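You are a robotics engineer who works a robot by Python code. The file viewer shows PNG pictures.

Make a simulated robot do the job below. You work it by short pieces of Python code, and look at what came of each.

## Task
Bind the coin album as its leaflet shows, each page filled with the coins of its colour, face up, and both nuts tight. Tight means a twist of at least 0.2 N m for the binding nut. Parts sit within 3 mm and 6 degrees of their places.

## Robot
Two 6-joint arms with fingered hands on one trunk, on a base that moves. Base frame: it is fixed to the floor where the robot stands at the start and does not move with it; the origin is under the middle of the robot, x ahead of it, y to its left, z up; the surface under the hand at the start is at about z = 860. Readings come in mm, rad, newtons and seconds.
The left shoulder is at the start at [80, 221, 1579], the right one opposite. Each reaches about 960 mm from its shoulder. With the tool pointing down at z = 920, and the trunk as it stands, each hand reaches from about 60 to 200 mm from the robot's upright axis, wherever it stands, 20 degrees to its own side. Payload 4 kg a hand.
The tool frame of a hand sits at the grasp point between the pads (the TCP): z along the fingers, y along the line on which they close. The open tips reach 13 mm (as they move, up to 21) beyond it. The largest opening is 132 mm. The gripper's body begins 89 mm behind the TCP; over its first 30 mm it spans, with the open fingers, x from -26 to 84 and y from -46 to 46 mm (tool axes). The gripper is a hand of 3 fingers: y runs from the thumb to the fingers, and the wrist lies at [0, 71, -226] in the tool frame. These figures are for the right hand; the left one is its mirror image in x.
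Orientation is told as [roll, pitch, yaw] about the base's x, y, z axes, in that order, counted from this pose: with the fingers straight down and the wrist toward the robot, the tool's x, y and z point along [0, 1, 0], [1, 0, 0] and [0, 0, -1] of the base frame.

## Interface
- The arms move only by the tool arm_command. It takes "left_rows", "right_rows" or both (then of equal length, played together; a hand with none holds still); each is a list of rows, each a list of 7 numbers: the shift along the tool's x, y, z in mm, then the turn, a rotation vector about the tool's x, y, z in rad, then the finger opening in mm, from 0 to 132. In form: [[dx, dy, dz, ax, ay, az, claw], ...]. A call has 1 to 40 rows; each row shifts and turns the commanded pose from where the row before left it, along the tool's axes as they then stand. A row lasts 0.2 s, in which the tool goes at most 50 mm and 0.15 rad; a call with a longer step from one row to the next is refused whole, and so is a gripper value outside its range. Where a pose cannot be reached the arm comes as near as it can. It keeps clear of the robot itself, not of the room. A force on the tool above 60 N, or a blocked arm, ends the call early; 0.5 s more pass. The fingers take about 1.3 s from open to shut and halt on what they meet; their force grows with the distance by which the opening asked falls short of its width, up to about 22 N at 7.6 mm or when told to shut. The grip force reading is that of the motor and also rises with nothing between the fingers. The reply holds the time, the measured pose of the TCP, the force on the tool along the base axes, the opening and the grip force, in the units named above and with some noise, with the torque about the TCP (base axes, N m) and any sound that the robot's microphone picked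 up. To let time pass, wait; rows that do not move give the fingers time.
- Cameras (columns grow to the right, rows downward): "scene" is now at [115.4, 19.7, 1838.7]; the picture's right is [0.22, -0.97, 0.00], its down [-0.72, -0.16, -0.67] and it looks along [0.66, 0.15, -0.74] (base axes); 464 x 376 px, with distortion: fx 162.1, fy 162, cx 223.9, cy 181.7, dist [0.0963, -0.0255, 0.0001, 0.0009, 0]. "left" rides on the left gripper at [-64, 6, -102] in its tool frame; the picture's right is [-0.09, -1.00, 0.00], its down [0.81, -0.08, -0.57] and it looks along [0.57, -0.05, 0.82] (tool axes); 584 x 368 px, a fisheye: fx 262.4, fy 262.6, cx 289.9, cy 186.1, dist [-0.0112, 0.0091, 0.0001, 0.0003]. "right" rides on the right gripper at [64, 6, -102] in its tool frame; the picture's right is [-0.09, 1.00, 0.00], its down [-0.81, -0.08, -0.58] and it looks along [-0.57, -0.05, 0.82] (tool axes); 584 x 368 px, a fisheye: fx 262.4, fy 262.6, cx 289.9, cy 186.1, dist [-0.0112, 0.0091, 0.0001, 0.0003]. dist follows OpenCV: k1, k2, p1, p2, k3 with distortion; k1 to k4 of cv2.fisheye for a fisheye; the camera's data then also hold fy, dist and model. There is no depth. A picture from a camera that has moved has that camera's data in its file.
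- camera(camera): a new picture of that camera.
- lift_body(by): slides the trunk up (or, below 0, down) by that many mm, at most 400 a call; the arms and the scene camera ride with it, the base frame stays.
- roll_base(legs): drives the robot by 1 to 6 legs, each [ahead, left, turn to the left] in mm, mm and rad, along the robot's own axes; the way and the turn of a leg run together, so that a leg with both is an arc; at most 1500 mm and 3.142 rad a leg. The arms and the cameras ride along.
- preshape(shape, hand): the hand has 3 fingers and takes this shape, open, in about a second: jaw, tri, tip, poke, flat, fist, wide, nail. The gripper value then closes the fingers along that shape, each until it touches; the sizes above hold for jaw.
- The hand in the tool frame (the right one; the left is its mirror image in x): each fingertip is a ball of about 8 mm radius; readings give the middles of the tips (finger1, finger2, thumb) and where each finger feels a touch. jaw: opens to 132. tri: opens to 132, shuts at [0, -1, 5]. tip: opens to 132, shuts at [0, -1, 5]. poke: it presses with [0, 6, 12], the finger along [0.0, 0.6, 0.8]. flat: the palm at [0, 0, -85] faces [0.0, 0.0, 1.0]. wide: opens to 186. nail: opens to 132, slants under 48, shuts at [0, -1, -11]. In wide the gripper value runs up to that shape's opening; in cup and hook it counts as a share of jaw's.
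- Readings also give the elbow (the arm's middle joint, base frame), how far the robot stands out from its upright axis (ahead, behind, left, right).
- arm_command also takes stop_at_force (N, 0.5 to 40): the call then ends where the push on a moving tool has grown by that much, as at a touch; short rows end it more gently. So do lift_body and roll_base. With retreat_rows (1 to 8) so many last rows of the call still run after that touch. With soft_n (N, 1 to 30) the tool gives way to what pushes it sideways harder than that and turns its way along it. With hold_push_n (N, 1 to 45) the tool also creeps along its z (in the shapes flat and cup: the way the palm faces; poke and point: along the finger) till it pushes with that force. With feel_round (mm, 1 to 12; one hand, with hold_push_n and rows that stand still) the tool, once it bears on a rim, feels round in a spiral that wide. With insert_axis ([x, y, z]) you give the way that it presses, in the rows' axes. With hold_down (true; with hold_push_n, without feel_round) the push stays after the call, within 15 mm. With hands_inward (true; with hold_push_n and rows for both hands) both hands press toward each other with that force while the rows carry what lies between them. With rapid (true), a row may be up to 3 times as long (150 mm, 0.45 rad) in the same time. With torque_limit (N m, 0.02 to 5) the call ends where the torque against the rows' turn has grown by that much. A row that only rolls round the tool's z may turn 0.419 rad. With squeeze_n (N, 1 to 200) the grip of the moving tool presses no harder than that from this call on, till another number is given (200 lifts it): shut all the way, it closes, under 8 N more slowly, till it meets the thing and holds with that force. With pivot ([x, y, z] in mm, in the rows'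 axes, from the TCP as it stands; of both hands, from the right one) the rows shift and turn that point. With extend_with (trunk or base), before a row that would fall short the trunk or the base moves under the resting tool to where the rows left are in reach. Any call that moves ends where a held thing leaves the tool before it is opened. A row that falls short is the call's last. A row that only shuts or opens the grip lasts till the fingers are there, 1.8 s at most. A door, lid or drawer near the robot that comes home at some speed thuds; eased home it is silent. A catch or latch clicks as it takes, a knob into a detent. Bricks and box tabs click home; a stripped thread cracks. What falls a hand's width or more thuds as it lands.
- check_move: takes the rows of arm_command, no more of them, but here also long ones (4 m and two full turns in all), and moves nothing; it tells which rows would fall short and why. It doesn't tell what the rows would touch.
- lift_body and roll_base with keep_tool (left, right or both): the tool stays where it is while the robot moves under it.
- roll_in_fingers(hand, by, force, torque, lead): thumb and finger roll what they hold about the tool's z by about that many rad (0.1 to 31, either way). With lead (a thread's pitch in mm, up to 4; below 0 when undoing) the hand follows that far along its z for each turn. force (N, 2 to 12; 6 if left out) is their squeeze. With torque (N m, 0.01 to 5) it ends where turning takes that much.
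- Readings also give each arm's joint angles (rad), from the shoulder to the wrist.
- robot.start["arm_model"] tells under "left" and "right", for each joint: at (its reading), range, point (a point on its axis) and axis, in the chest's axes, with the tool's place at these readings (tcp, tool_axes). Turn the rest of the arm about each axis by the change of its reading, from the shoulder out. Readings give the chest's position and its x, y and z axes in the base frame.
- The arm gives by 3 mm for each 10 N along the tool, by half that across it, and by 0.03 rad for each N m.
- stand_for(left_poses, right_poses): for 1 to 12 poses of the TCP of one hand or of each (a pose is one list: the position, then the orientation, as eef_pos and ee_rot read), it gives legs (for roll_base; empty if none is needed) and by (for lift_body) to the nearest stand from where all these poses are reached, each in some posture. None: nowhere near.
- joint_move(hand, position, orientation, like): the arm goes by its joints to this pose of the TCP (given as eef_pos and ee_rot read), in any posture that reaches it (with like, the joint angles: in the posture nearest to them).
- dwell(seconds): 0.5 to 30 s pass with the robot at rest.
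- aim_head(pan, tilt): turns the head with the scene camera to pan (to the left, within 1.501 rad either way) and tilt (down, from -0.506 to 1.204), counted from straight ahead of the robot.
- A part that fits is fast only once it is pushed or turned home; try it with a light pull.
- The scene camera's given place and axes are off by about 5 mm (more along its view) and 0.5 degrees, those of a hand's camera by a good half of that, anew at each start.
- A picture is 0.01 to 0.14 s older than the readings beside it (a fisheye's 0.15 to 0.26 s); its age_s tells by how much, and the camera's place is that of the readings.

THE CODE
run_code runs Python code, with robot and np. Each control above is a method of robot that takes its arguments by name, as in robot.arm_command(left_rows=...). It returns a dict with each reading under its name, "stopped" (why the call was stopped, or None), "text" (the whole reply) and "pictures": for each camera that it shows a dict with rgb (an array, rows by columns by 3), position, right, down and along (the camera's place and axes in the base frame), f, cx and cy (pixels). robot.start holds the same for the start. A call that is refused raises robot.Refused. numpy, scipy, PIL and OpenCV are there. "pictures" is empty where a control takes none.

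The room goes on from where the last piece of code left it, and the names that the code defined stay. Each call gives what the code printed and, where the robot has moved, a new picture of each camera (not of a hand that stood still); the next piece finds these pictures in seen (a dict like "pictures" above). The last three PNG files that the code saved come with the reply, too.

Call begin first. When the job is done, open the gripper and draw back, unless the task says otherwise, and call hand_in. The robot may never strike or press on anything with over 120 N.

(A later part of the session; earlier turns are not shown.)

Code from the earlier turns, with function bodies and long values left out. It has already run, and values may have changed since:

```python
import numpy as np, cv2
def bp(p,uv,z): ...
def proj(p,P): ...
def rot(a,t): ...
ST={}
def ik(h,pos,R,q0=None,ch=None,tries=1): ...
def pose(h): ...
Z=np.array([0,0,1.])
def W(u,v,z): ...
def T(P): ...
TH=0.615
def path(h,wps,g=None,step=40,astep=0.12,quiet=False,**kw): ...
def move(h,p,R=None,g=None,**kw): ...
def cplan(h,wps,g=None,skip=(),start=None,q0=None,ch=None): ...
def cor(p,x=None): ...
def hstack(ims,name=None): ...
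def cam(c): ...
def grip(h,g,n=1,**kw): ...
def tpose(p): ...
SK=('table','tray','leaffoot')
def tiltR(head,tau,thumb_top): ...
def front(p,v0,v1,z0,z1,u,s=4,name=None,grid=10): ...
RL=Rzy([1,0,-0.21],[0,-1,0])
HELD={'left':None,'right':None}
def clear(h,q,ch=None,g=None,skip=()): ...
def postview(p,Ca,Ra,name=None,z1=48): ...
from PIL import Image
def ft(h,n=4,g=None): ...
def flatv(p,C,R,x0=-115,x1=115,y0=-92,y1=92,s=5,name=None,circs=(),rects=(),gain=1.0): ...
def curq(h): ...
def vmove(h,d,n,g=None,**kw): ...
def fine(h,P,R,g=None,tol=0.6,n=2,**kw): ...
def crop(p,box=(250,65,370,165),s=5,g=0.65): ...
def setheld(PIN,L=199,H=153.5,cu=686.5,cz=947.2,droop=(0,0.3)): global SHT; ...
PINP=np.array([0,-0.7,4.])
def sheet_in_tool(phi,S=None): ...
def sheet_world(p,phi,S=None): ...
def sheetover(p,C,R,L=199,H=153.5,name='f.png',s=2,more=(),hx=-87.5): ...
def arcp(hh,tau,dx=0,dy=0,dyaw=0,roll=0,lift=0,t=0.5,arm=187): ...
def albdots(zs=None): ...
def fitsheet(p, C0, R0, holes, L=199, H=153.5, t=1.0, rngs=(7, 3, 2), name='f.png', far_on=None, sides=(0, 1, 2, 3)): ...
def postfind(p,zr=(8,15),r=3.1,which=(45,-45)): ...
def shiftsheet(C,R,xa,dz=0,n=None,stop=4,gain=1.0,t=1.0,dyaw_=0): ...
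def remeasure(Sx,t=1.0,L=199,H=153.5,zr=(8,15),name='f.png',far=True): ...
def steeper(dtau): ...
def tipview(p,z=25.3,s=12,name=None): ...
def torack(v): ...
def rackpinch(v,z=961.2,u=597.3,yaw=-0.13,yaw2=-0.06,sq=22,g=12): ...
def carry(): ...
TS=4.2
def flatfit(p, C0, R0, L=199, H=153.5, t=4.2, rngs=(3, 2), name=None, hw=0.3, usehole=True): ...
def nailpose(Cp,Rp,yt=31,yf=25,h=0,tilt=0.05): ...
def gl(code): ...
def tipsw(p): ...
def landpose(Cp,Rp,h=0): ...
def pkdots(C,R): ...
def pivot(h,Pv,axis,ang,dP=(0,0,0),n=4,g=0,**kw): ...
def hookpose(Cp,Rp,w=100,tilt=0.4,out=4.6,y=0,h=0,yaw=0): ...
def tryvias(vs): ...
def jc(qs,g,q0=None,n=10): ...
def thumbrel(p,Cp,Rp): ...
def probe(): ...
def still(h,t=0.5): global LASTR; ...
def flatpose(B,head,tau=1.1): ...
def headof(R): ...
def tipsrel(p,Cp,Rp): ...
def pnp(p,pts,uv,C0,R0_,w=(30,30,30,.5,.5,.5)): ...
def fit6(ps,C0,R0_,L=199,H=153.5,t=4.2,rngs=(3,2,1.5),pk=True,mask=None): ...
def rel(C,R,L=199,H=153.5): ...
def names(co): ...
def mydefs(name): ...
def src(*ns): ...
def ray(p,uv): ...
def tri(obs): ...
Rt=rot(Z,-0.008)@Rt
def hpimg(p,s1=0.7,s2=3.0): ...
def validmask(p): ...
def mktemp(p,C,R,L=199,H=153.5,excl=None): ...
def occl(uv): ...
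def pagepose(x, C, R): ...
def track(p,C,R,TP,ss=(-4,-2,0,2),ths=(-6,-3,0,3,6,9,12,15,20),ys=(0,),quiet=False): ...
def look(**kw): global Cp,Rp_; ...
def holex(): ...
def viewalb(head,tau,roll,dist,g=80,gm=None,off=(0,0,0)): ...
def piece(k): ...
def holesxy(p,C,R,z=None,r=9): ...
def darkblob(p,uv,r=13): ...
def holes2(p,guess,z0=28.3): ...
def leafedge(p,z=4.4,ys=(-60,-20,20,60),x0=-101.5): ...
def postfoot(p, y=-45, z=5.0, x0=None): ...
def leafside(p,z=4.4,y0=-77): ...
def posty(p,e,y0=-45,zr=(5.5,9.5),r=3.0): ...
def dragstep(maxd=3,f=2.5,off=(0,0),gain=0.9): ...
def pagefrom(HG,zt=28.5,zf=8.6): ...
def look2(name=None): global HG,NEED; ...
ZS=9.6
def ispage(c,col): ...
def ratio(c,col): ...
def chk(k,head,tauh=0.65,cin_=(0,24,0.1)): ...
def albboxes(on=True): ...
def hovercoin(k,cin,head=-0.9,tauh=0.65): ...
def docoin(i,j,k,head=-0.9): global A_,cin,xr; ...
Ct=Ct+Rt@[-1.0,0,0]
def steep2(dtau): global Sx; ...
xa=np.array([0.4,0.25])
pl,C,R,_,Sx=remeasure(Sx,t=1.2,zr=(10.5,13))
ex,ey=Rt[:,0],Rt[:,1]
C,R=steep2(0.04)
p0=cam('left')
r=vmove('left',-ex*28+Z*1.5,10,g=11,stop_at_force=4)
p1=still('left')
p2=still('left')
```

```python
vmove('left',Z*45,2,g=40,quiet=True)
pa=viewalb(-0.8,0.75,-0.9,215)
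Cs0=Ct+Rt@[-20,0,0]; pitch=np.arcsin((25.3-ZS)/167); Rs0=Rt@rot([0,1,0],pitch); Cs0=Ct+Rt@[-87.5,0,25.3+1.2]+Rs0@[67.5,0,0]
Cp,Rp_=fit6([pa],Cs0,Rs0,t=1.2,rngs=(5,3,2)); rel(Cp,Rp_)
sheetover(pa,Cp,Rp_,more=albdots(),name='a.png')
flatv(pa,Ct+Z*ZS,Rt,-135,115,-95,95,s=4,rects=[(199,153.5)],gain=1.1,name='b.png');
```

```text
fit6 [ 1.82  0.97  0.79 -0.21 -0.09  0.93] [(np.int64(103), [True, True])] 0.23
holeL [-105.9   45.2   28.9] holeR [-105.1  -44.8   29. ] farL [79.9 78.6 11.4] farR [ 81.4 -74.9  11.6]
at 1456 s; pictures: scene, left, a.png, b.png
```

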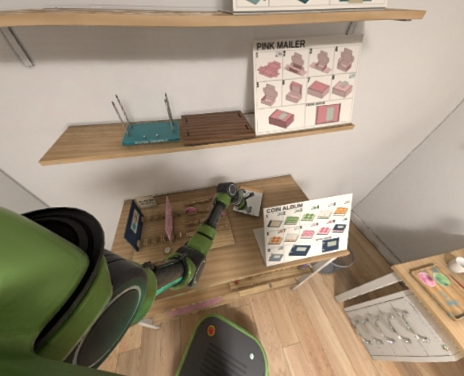

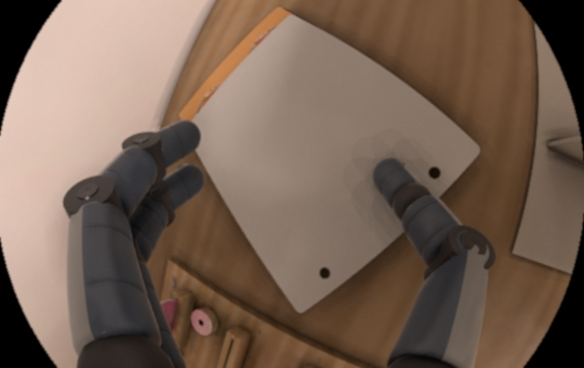

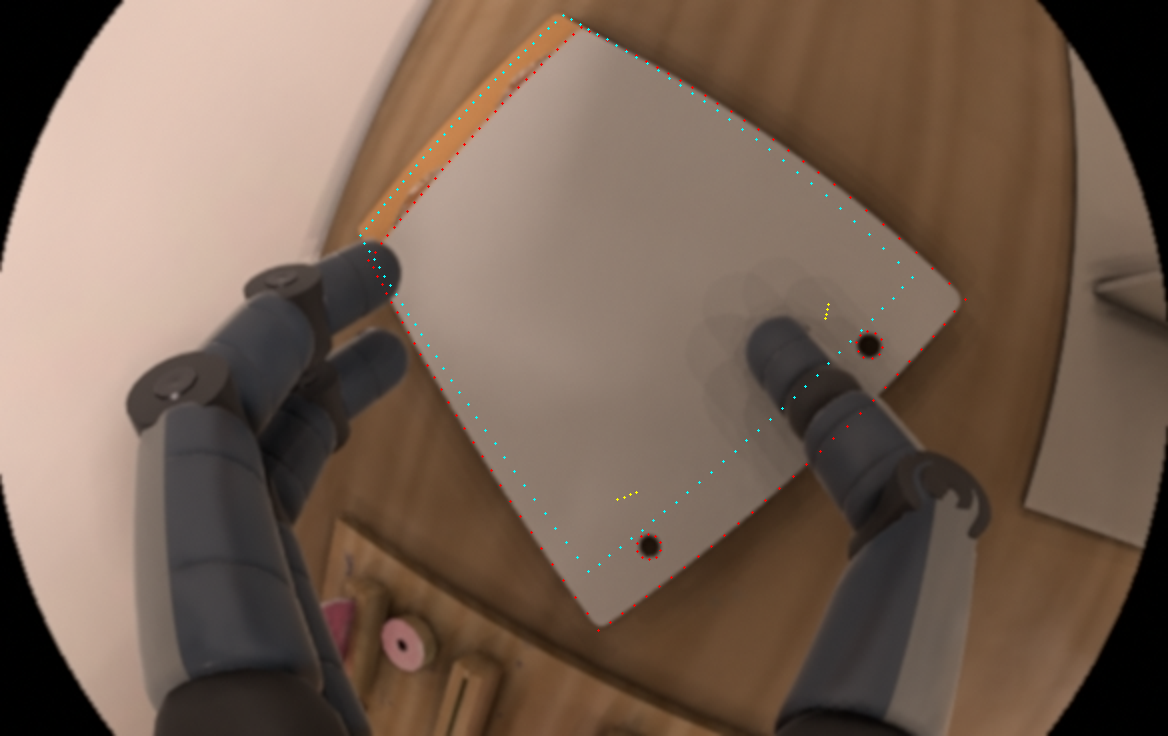

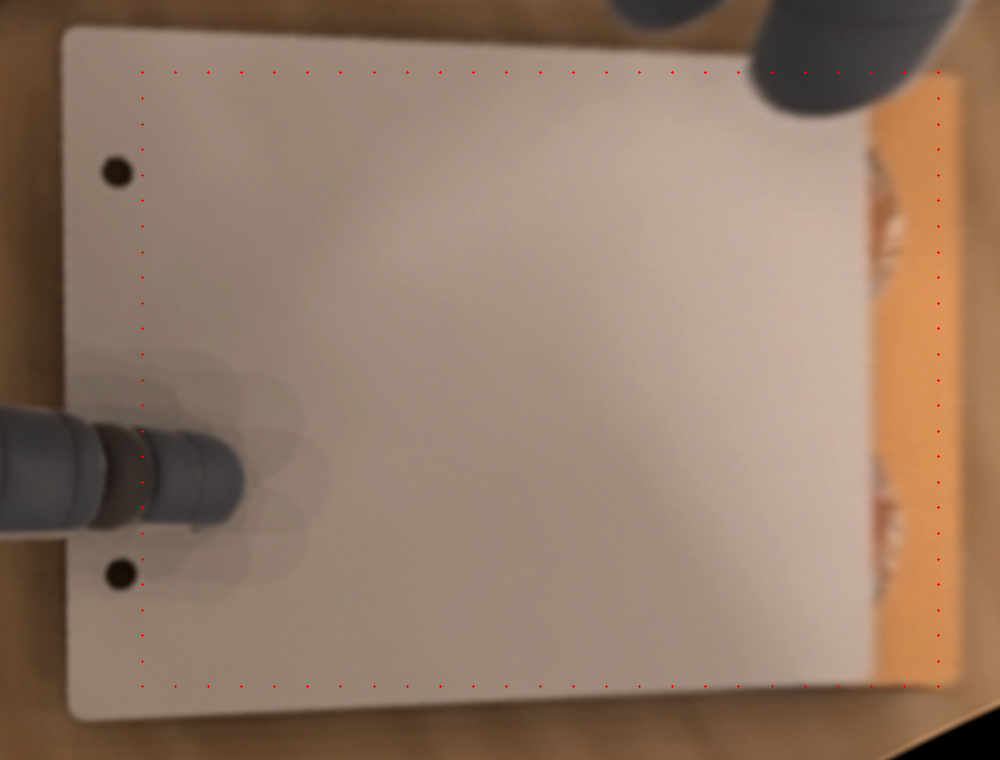

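```python
Ct=Ct+Rt@[6,0,0]; albboxes(); hd=np.arctan2(Rt[1,0],Rt[0,0])-TH
FB=np.array([0,7.3,4.9])
def pushpose(x,y,z,tau=0.8,lean=0.0,dyaw=0):
    R=rot(Rt[:,0],lean)@tiltR(hd+dyaw,tau,False); return Ct+Rt@[x,y,z]-R@FB,R
for tau in (0.7,0.8,0.9):
  for lean in (0,-0.12,-0.24):
    out=[]
    for x in (-140,-105):
        P,R=pushpose(x,0,29,tau,lean); e,q,m=ik('left',P,R,curq('left')); out.append((round(float(e),1),round(float(m),2),clear('left',q,None,2,('alb','table','post0','post1')),clear('left',q,None,2,('alb','post0','post1'))[0]))
    print(tau,lean,out)
```

```text
0.7 0 [(0.0, 0.46, (34.5, 'leaf12', 13), 13.3), (0.0, 0.5, (24.4, 'leaf13', 13), 13.3)]
0.7 -0.12 [(0.0, 0.5, (45.4, 'leaffoot', 5), 13.4), (0.0, 0.53, (46.6, 'leaffoot', 8), 13.4)]
0.7 -0.24 [(0.0, 0.54, (44.5, 'leaffoot', 5), 13.6), (0.0, 0.56, (46.3, 'leaffoot', 8), 13.6)]
0.8 0 [(0.0, 0.35, (25.9, 'leaf13', 13), 14.4), (0.0, 0.39, (23.3, 'leaf13', 13), 14.4)]
0.8 -0.12 [(0.0, 0.38, (47.0, 'leaffoot', 5), 14.5), (0.0, 0.42, (48.3, 'leaf13', 13), 14.4)]
0.8 -0.24 [(0.0, 0.42, (46.5, 'leaffoot', 5), 14.7), (0.0, 0.45, (50.9, 'leaffoot', 8), 14.7)]
0.9 0 [(0.0, 0.25, (22.3, 'leaf13', 13), 15.6), (0.0, 0.29, (29.5, 'leaf13', 13), 15.6)]
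0.9 -0.12 [(0.0, 0.28, (48.7, 'leaf13', 13), 15.7), (0.0, 0.31, (54.1, 'leaf13', 13), 15.7)]
0.9 -0.24 [(0.0, 0.31, (48.8, 'leaffoot', 5), 15.9), (0.0, 0.34, (56.2, 'leaffoot', 8), 15.9)]
at 1456 s; pictures: none, as the robot has not moved
```

```python
ex,ey=Rt[:,0],Rt[:,1]
P,R=pushpose(-123.5-8-8,0,29.3,0.7,-0.08)
res=cplan('left',[(P+Z*45,R),(P,R)],g=2,skip=('alb','table','post0','post1')); print(res); assert res['clear'][0]>20
path('left',[(P+Z*45,R)],g=0,quiet=True); move('left',P,R,g=0,step=10,quiet=True,stop_at_force=4); print(fine('left',P,R,0))
F0=ft('left',2)[0]; HG=[(-111.5,45),(-111.5,-45)]
def look3(z0,t=1.2,name='a.png',ze=None,x0=-99.5):
    global HG
    p=still('left'); F=Rt.T@(np.array(LASTR['left_mean force'])-F0); Hs,H9=holes2(p,HG,z0); HG=H9[:,:2]
    tb=(tipsw(p)[:2]-Ct)@Rt
    print('holes',np.round(H9[:,:2],1).tolist(),'z90',round(H9[0,2],1),'F',np.round(F,1),'tips',np.round(tb,1).tolist())
    if name: hstack([flatv(p,Ct+Z*z,Rt,-135,-65,-85,85,s=5,circs=[(-87.5,45,3),(-87.5,-45,3)],rects=[rc],gain=1.5) for z,rc in ((0,(208,162)),(ZS,(199,153.5)),(z0,(199,153.5)))],name)
    return p,F
p,F=look3(28.9)
```

```text
{'err': np.float64(0.0), 'margin': np.float64(0.36), 'clear': (33.0, 'leaf10', 9), 'q': array([-0.23,  0.14,  0.  ,  1.57,  0.02, -1.52,  0.33]), 'jump': np.float64(0.11)}
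[-0.16  0.96 -0.42]
holes [[-103.7, 45.0], [-112.5, -44.6]] z90 28.3 F [-0.1 -0.4  0. ] tips [[-144.2, -14.6, 28.6], [-144.1, 9.3, 26.8]]
at 1462 s; pictures: scene, left, a.png
```

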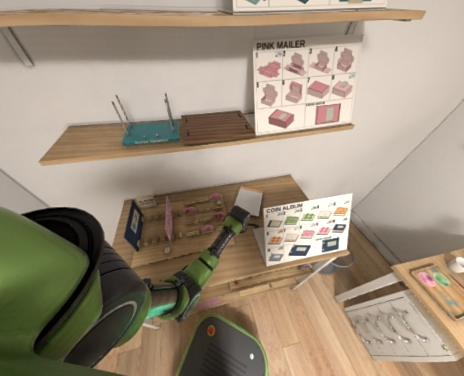

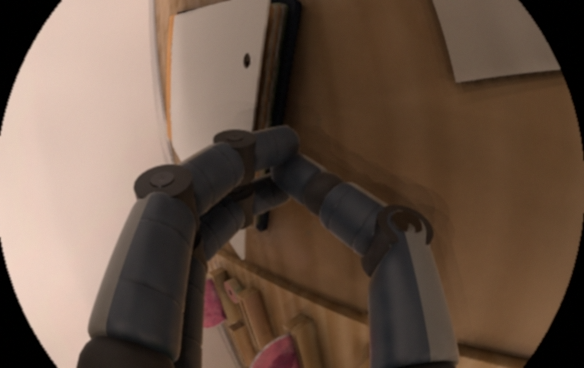

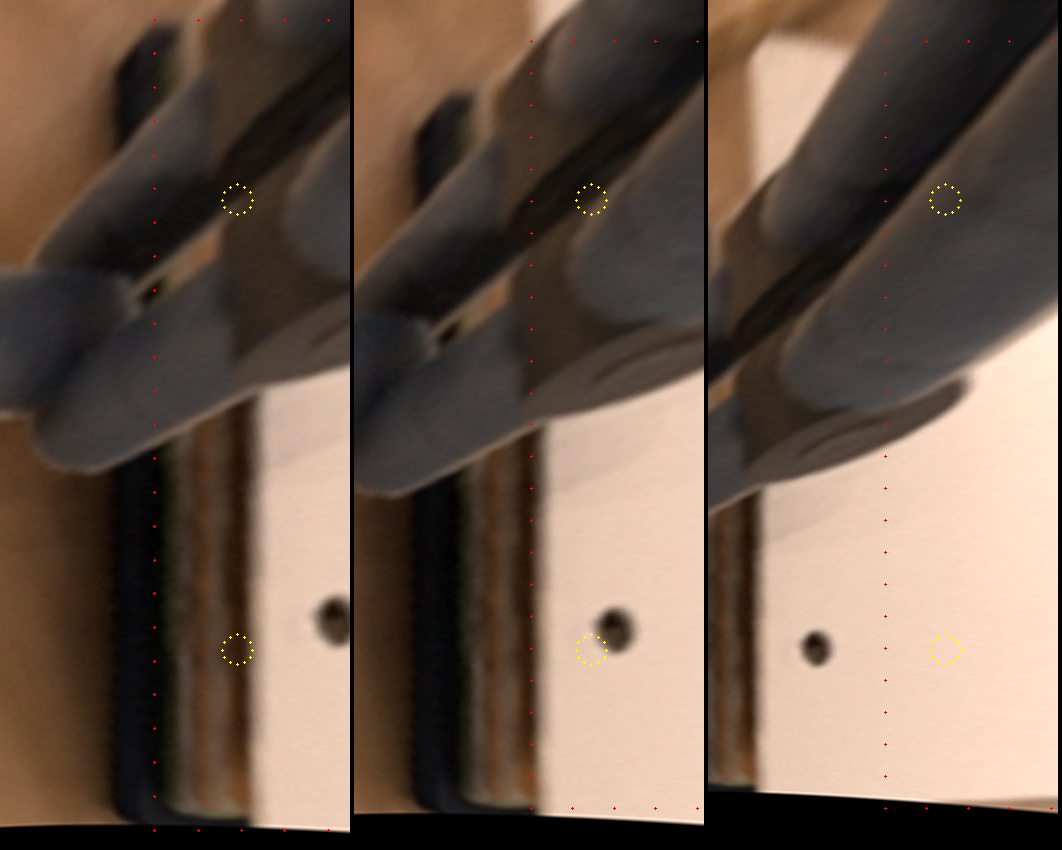

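```python
def look3(z0,name='a.png',g=None):
    global HR
    p=still('left'); F=Rt.T@(np.array(LASTR['left_mean force'])-F0); pc=cor(p)
    uv=darkblob(p,proj(pc,(Ct+Rt@[HR[0],HR[1],z0])[None])[0],r=9); HR=((bp(pc,[uv],864.8+z0)-Ct)@Rt)[0,:2]
    tb=(tipsw(p)[:2]-Ct)@Rt
    print('holeR',np.round(HR,1),'F',np.round(F,1),'tips',np.round(tb,1).tolist(),ST['left_touch'])
    if name: hstack([flatv(p,Ct+Z*z,Rt,-135,-65,-85,85,s=5,circs=[(-87.5,45,3),(-87.5,-45,3)],rects=[rc],gain=1.5) for z,rc in ((0,(208,162)),(ZS,(199,153.5)),(z0,(199,153.5)))],name)
    return p,F
HR=np.array([-113,-44.5])
r=vmove('left',ex*10+ey*2.6+Z*1.3,4,g=0,stop_at_force=2.5,quiet=True); print(r['stopped']); p,F=look3(28.9)
r=vmove('left',ex*8-Z*0.8,4,g=0,stop_at_force=2.5,quiet=True); print(r['stopped']); HR=HR+[6,0]; p,F=look3(28.2)
r=vmove('left',ex*7-Z*0.7,4,g=0,stop_at_force=2.5,quiet=True); print(r['stopped']); HR=HR+[7,0]; p,F=look3(27.5)
```

```text
None
holeR [-113.7  -43.5] F [-0.   0.1 -0.5] tips [[-133.9, -11.3, 29.2], [-133.8, 12.5, 27.4]] [[-10.9, 1.3, 6.9], [12.0, 2.7, 6.8], [-0.1, -1.7, 0.7]]
None
holeR [-107.   -43.1] F [-0.1  0.  -0.2] tips [[-126.7, -11.8, 29.6], [-126.6, 12.0, 27.8]] [[-10.9, 1.3, 6.9], [12.0, 2.7, 6.8], [-0.1, -1.7, 0.7]]
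None
holeR [-100.9  -43.7] F [ 0.2  0.2 -0.1] tips [[-118.7, -12.4, 27.3], [-118.6, 11.5, 25.5]] [[-10.9, 1.3, 6.9], [12.0, 2.7, 6.8], [-0.1, -1.7, 0.7]]
at 1468 s; pictures: scene, left, a.png
```

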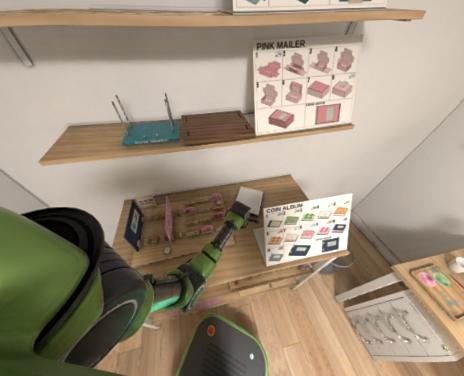

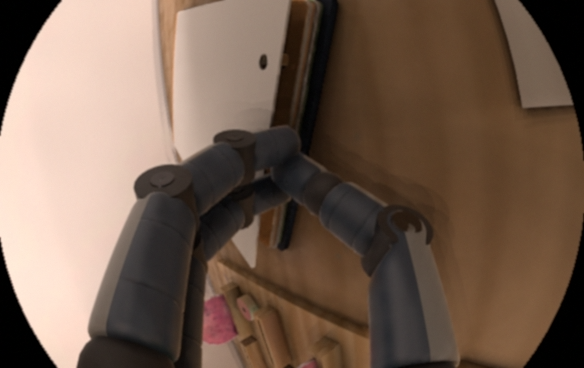

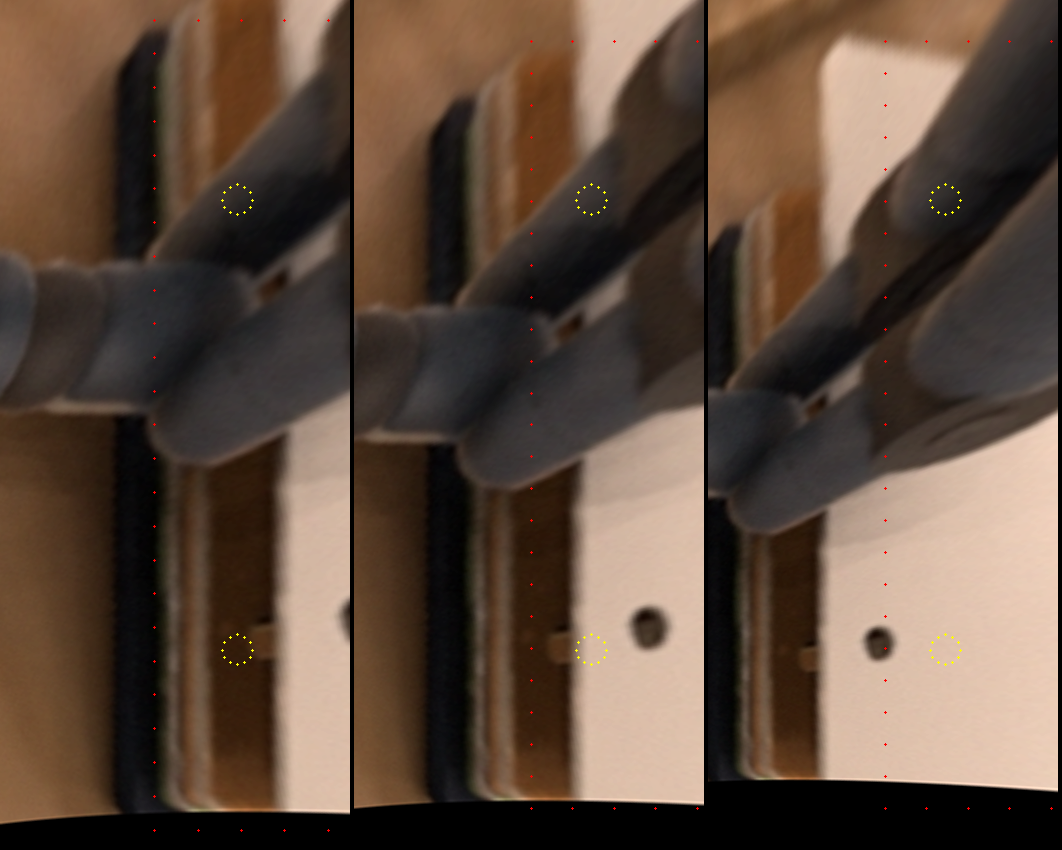

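```python
r=vmove('left',ex*3-ey*0.4,3,g=0,stop_at_force=2.5,quiet=True); HR=HR+[3,0]; p,F=look3(27.2)
for i in range(6):
    h0=HR.copy(); r=vmove('left',ex*1.5,2,g=0,stop_at_force=2.5,quiet=True); HR=HR+[1.5,0]; p,F=look3(27.0)
    if r['stopped'] or abs(F[0])>1.0 or np.linalg.norm(HR-h0-[1.5,0])>3.5: break
```

```text
holeR [-95.8 -44.2] F [ 0.   0.6 -0.3] tips [[-116.6, -13.7, 28.7], [-116.5, 10.2, 26.9]] [[-10.9, 1.3, 6.9], [12.0, 2.7, 6.8], [-0.1, -1.7, 0.7]]
holeR [-96.6 -43.5] F [ 0.6  0.3 -0.1] tips [[-113.7, -13.1, 26.6], [-113.5, 10.7, 24.8]] [[-10.9, 1.3, 6.9], [12.0, 2.7, 6.8], [-0.1, -1.7, 0.7]]
holeR [-96.  -42.7] F [0.1 0.2 0. ] tips [[-113.2, -12.7, 26.9], [-113.0, 11.1, 25.1]] [[-10.9, 1.3, 6.9], [12.0, 2.7, 6.8], [-0.1, -1.7, 0.7]]
holeR [-98.9 -42.6] F [-0.1  0.1 -0.1] tips [[-110.8, -13.2, 27.8], [-110.7, 10.7, 26.0]] [[-10.9, 1.3, 6.9], [12.0, 2.7, 6.8], [-0.1, -1.7, 0.7]]
at 1473 s; pictures: scene, left, a.png
```

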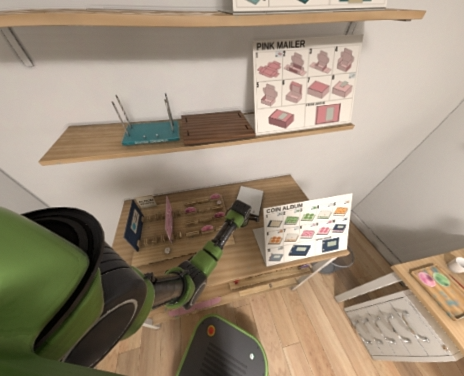

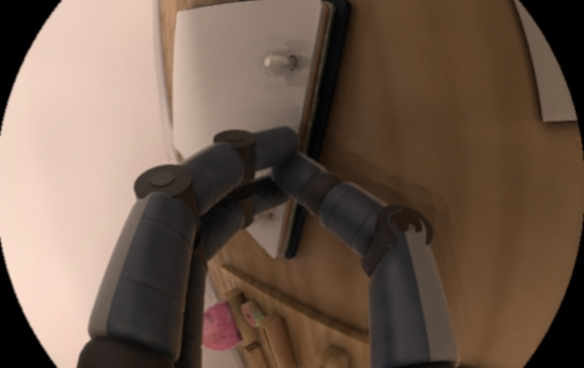

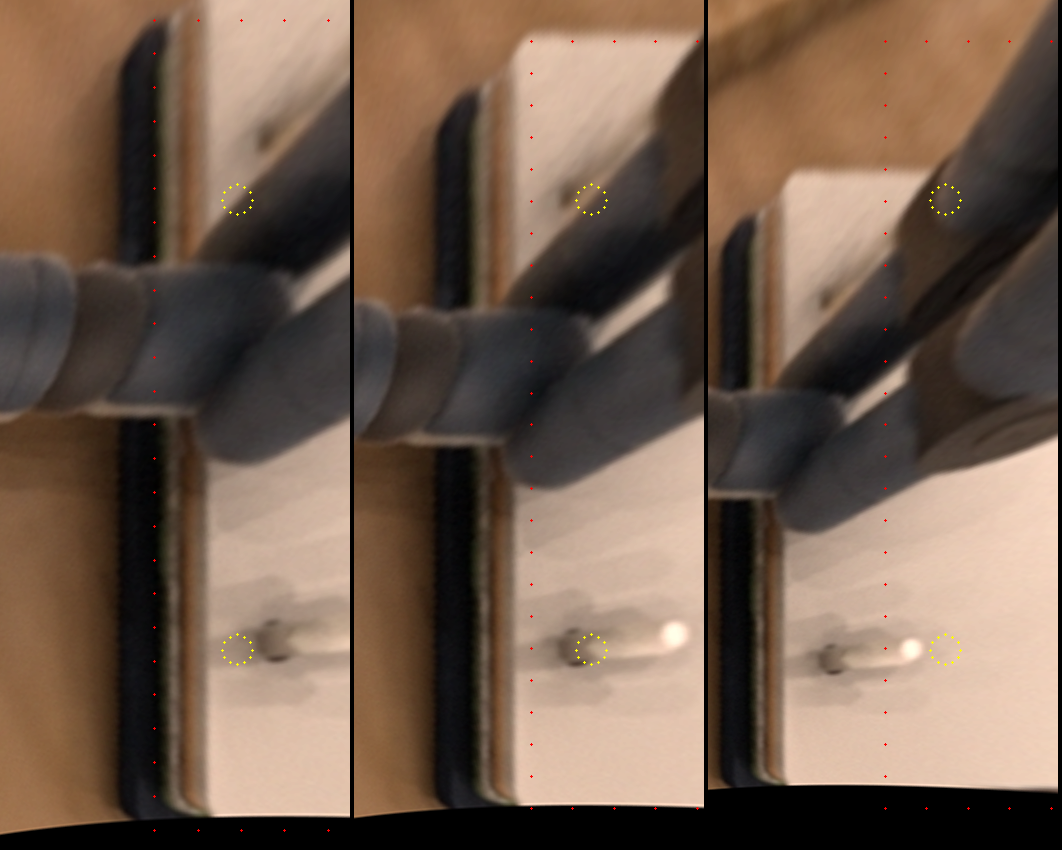

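```python
vmove('left',-ex*8+Z*10,2,g=0,quiet=True); vmove('left',Z*60,3,g=40,quiet=True)
ZS=10.8; ZP=864.8+ZS
pa=viewalb(-0.8,0.75,-0.9,205)
hstack([flatv(pa,Ct+Z*ZS,Rt,-115,115,-87.5,87.5,s=4,rects=[(199,153.5)],gain=1.1),tipview(pa)],'f.png');
```

```text
at 1477 s; pictures: scene, left, f.png
```

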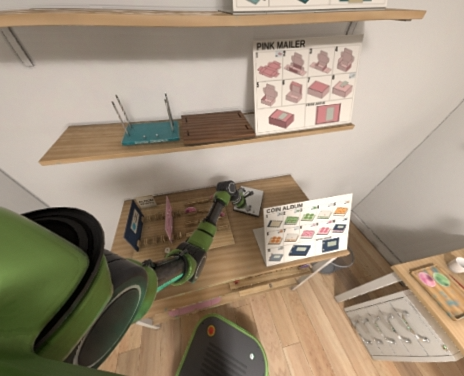

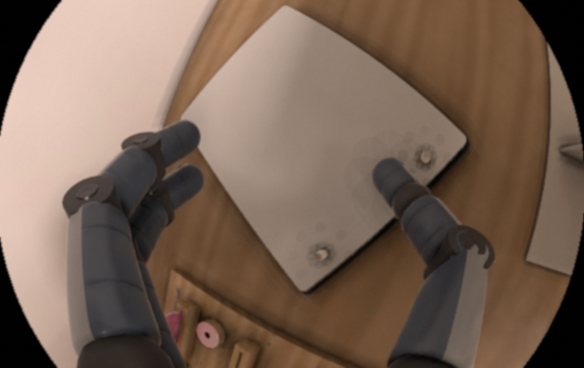

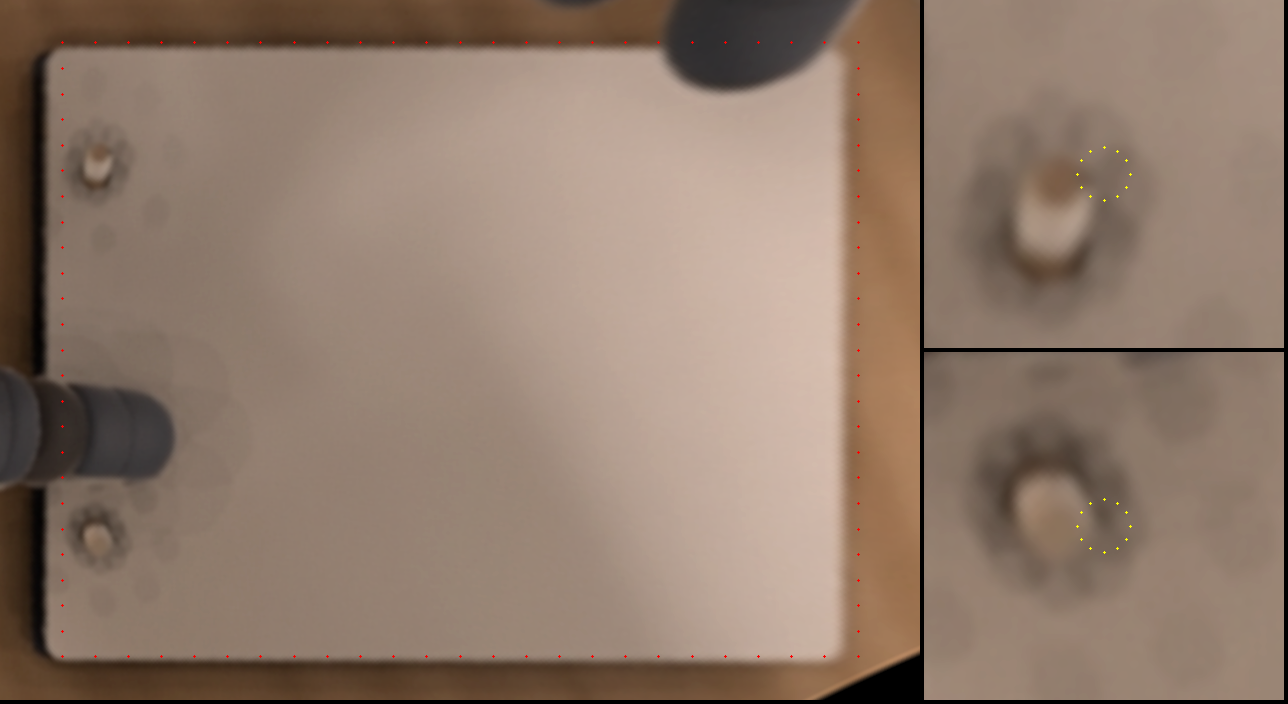

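```python
Ct=Ct+Rt@[-4,-0.6,0]; albboxes()
pl=torack(-42)
P=W(555,-2,972); move('left',P,RL,g=12,quiet=True); fine('left',P,RL,12); pm=still('left')
print(T(cor(pm)['position']),T(cor(pl)['position']))
a=front(cor(pl),-80,0,880,1040,585.5,s=6,name=None,grid=10); b=front(cor(pm),-80,0,880,1040,585.5,s=6,name=None,grid=10)
hstack([a,b],'f.png');
```

```text
(60.9, 'c12t', 8)
t=1483.3 left T=[ 626.3 -340.2 1116.3] rpy=[1.724, -0.997, -2.338] F=[ 0.1  0.4 -0.3] w=14.3 gf=0.0 
base [ -47.78 -167.65    0.34] None [565.0, 290.0, 305.0, 557.0]
transit (35.0, 'rack', 0) 1
t=1489.6 left T=[530.5 -43.1 978.4] rpy=[1.36, 0.0, -1.571] F=[-0.7 -0.5 -0.4] w=11.3 gf=0.0 
[453.94 -44.71 930.51]
[448.23  -6.04 931.7 ] [453.94 -44.71 930.51]
at 1496 s; pictures: scene, right, left, f.png
```

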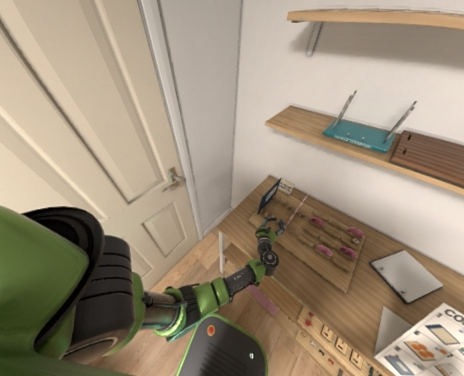

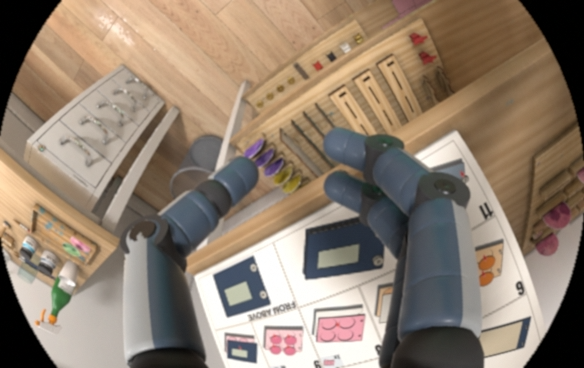

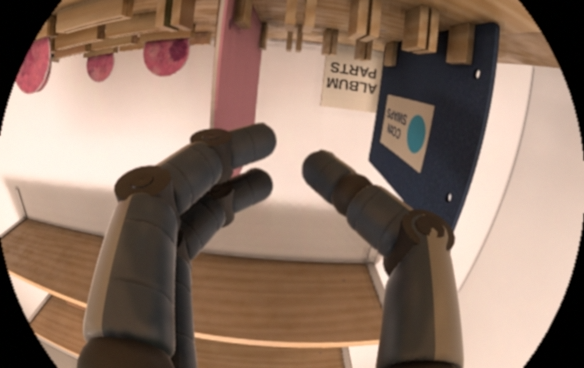

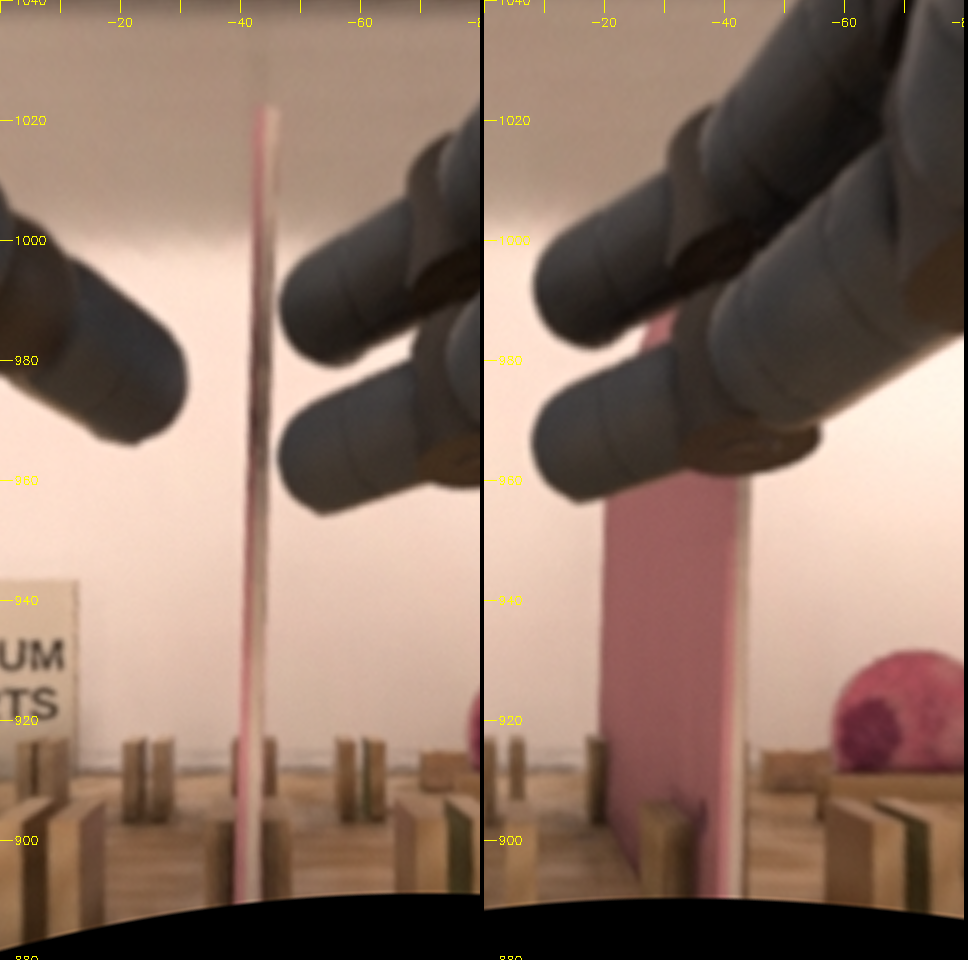

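```python
R=rot(Z,-0.05)@RL; P=W(602.3,-43,961.2)-R@PINP
move('left',P-RL[:,2]*42,R,g=14,quiet=True)
p0=rackpinch(-43,z=961.2,u=602.3,yaw=-0.05,yaw2=-0.05,sq=20,g=14)
p1=still('left'); PIN=pose('left'); print(ST['left_touch'],LASTR['left_mean force'])
r=vmove('left',Z*42,8,g=0,stop_at_force=6)
p2=still('left')
hstack([crop(p,(170,20,410,320),2,0.9) for p in (p0,p1,p2)],'f.png');
```

```text
err [-0.47 -0.89  0.53]
t=1501.2 left T=[598.2 -43.2 962.7] rpy=[1.367, -0.001, -1.617] F=[ 0.4 -0.1 -0.6] w=13.0 gf=0.0 
pinch at [602.37 -43.03 962.09]
t=1503.3 left T=[598.7 -43.  962.7] rpy=[1.365, -0.003, -1.614] F=[0.9 1.8 0.1] w=0.0 gf=19.8  left_touch=[[-10.6, 1.9, 4.2], [12.7, 2.5, 5.3], [-0.4, -1.8, 3.9]]
[[-12.5, 7.4, 4.3], [12.0, 8.3, 5.4], [0.6, -8.2, 3.8]]
t=1503.8 left T=[598.7 -43.  962.7] rpy=[1.371, 0.003, -1.624] F=[-0.4  1.5 -0.2] w=0.0 gf=20.3  left_touch=[[-10.8, 1.8, 3.8], [12.5, 1.8, 4.4], [0.5, -2.7, 4.0]]
[[-11.4, 2.5, 3.9], [12.1, 2.6, 4.8], [0.0, -1.8, 3.7]] [-0.65, 1.63, -0.32]
t=1506.4 left T=[ 596.7  -44.6 1005.3] rpy=[1.366, 0.006, -1.624] F=[-1.2  0.5 -0.3] w=0.0 gf=19.6  left_touch=[[-11.0, 1.2, 3.6], [12.6, 2.8, 4.8], [0.0, -1.4, 4.3]]
at 1507 s; pictures: scene, left, f.png
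```

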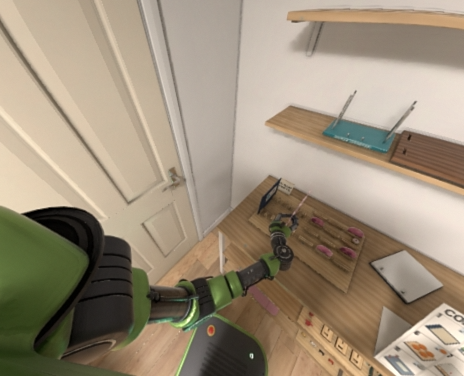

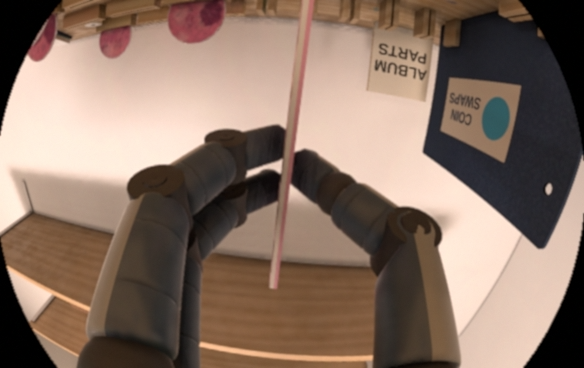

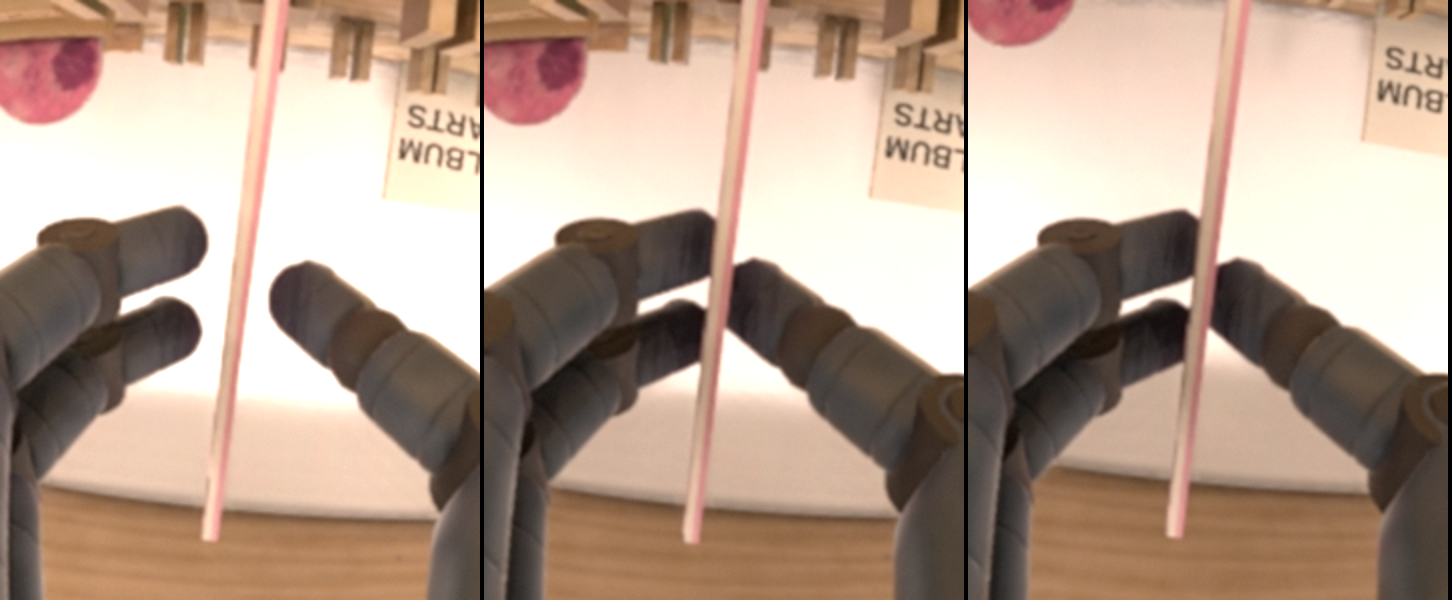

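```python
pin=PIN[0]+PIN[1]@PINP; PIN=(pin-RL@PINP,RL)
setheld(PIN,cu=685.7,droop=(0.06,))
r=vmove('left',Z*186,10,g=0,stop_at_force=6); assert not r['stopped']
setheld(PIN,cu=685.7,droop=(0,0.33))
p1,p2=carry()
setheld(PIN,cu=685.7,droop=(0.22,))
DX=-22
P,Rr=arcp(80,0.2,lift=25,t=TS/2,dx=DX)
wps=[(P+Z*50,Rr),(P,Rr)]; res=cplan('left',wps,g=2,skip=SK+('alb',)); print(T(P),res); assert res['clear'][0]>20
path('left',wps,g=0,step=20,astep=0.08); fine('left',P,Rr,0)
pl=still('left')
C,R=sheet_world(pl,0.2)
sheetover(pl,C-R[:,2]*TS/2,R,more=albdots());
```

```text
sheet in tool [ 2.67 -0.   88.31]
t=1514.8 left T=[ 599.9  -45.6 1191.2] rpy=[1.366, 0.006, -1.624] F=[ 0.6 -0.5 -0.1] w=0.0 gf=20.7  left_touch=[[-11.6, 2.2, 4.0], [11.9, 2.0, 5.2], [0.1, -1.9, 4.0]]
sheet in tool [ 2.67 -0.   88.31]
{'err': np.float64(0.0), 'margin': np.float64(0.47), 'clear': (58.9, 'shelf', 81), 'q': array([-0.78,  0.51,  0.  ,  1.23,  0.11, -0.87, -0.14]), 'jump': np.float64(0.16)}
t=1521.1 left T=[ 646.7 -287.6 1089.4] rpy=[-1.748, -1.569, 1.196] F=[ 0.1 -0.4 -1.1] w=0.0 gf=19.9  left_touch=[[-12.7, 2.0, 4.9], [11.4, 1.4, 4.5], [0.5, -1.9, 4.6]]
base [  61.28 -187.27   -0.59] None [559.0, 290.0, 297.0, 557.0]
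[[-11.9, 1.7, 3.5], [11.6, 2.5, 4.1], [0.2, -2.1, 5.1]]
sheet in tool [ 2.67 -0.   88.31]
[ 695.13 -463.76  970.91] {'err': np.float64(0.0), 'margin': np.float64(0.35), 'clear': (47.3, 'leaf12', 9), 'q': array([-0.15,  0.05,  0.  ,  1.65,  0.04, -1.02,  0.06]), 'jump': np.float64(0.09)}
t=1536.7 left T=[ 693.8 -464.7  969. ] rpy=[-0.376, -1.366, -0.325] F=[ 0.4 -0.9 -1.1] w=0.0 gf=20.2  left_touch=[[-11.9, 1.2, 4.6], [10.5, 1.3, 4.5], [0.6, -1.6, 5.1]]
at 1538 s; pictures: scene, right, left, f.png
```

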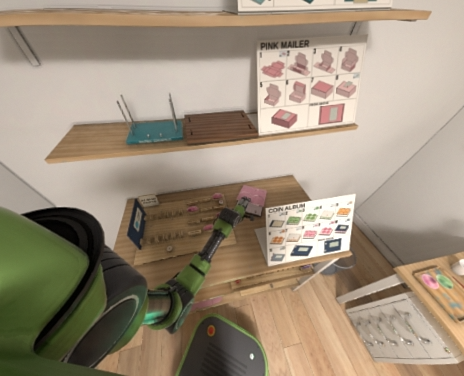

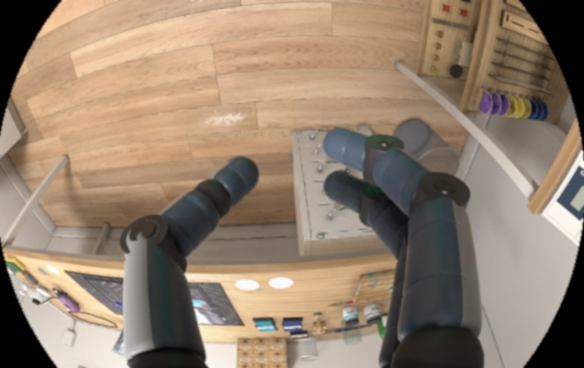

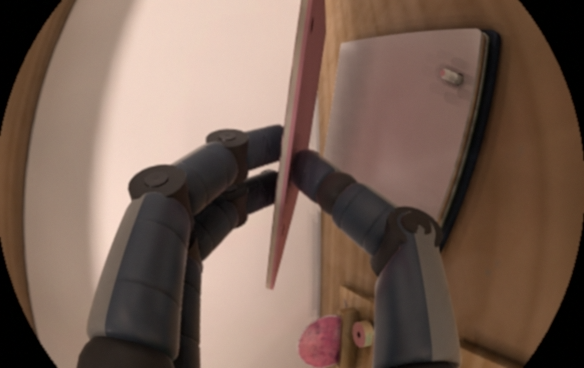

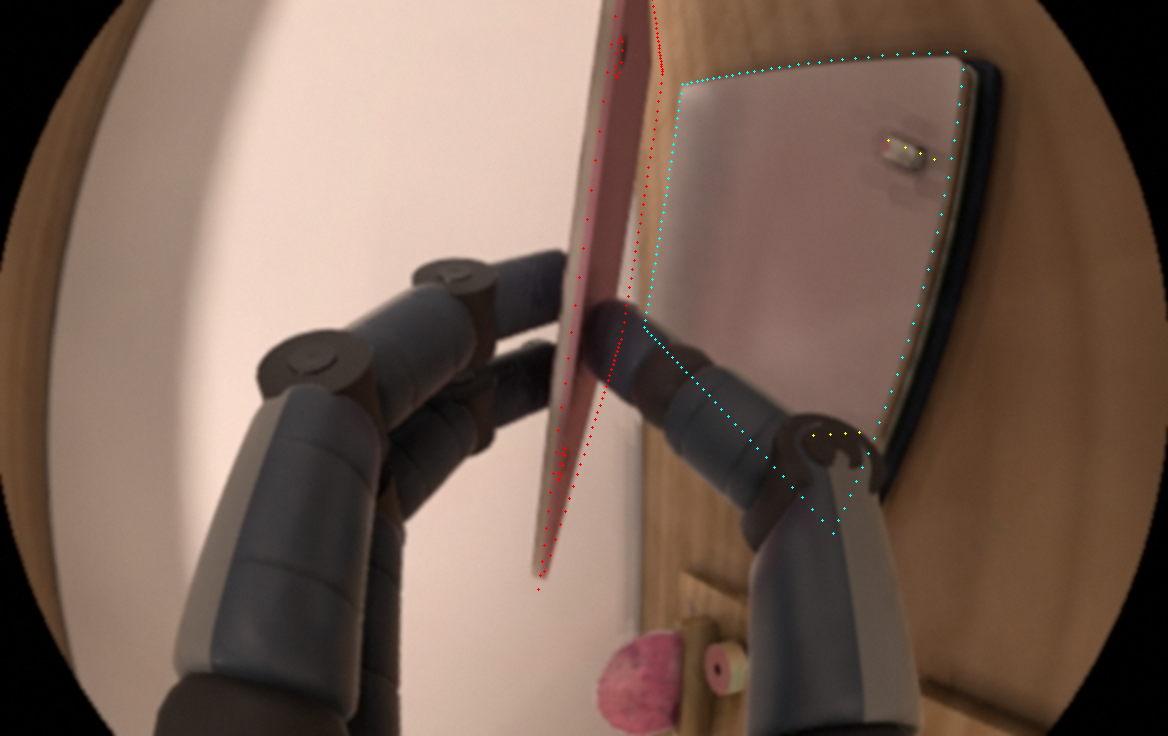

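```python
HELD['left']=None
kw=dict(dx=DX,dy=3.5,dyaw=0.02,t=TS/2)
wps=[arcp(80,0.2,lift=12,**kw),arcp(80,0.2,lift=0,**kw),arcp(60,0.25,**kw),arcp(45,0.3,**kw),arcp(36,0.37,**kw)]
r=path('left',wps,g=0,step=5,astep=0.03,stop_at_force=6); print(r['stopped'])
pitch=np.arcsin((36-ZS)/187); c_,R_=sheet_in_tool(pitch-0.37); Sx=(c_+R_[:,2]*TS/2,R_)
pl=still('left'); tp,tR=tpose(pl); C,R=tp+tR@Sx[0],tR@Sx[1]; print(ST['left_touch'],LASTR['left_mean force'])
sheetover(pl,C,R,more=albdots()); postview(pl,Ct,Rt,'pv.png');
```

```text
t=1542.1 left T=[ 687.3 -455.6  903.1] rpy=[-0.09, -1.199, -0.605] F=[-1.3  0.4  0.9] w=0.0 gf=20.1 
None
[[-10.8, 2.1, 4.6], [11.6, 1.7, 4.3], [0.3, -2.0, 4.9]] [-0.3, -0.01, 0.25]
at 1543 s; pictures: scene, left, f.png, pv.png
```

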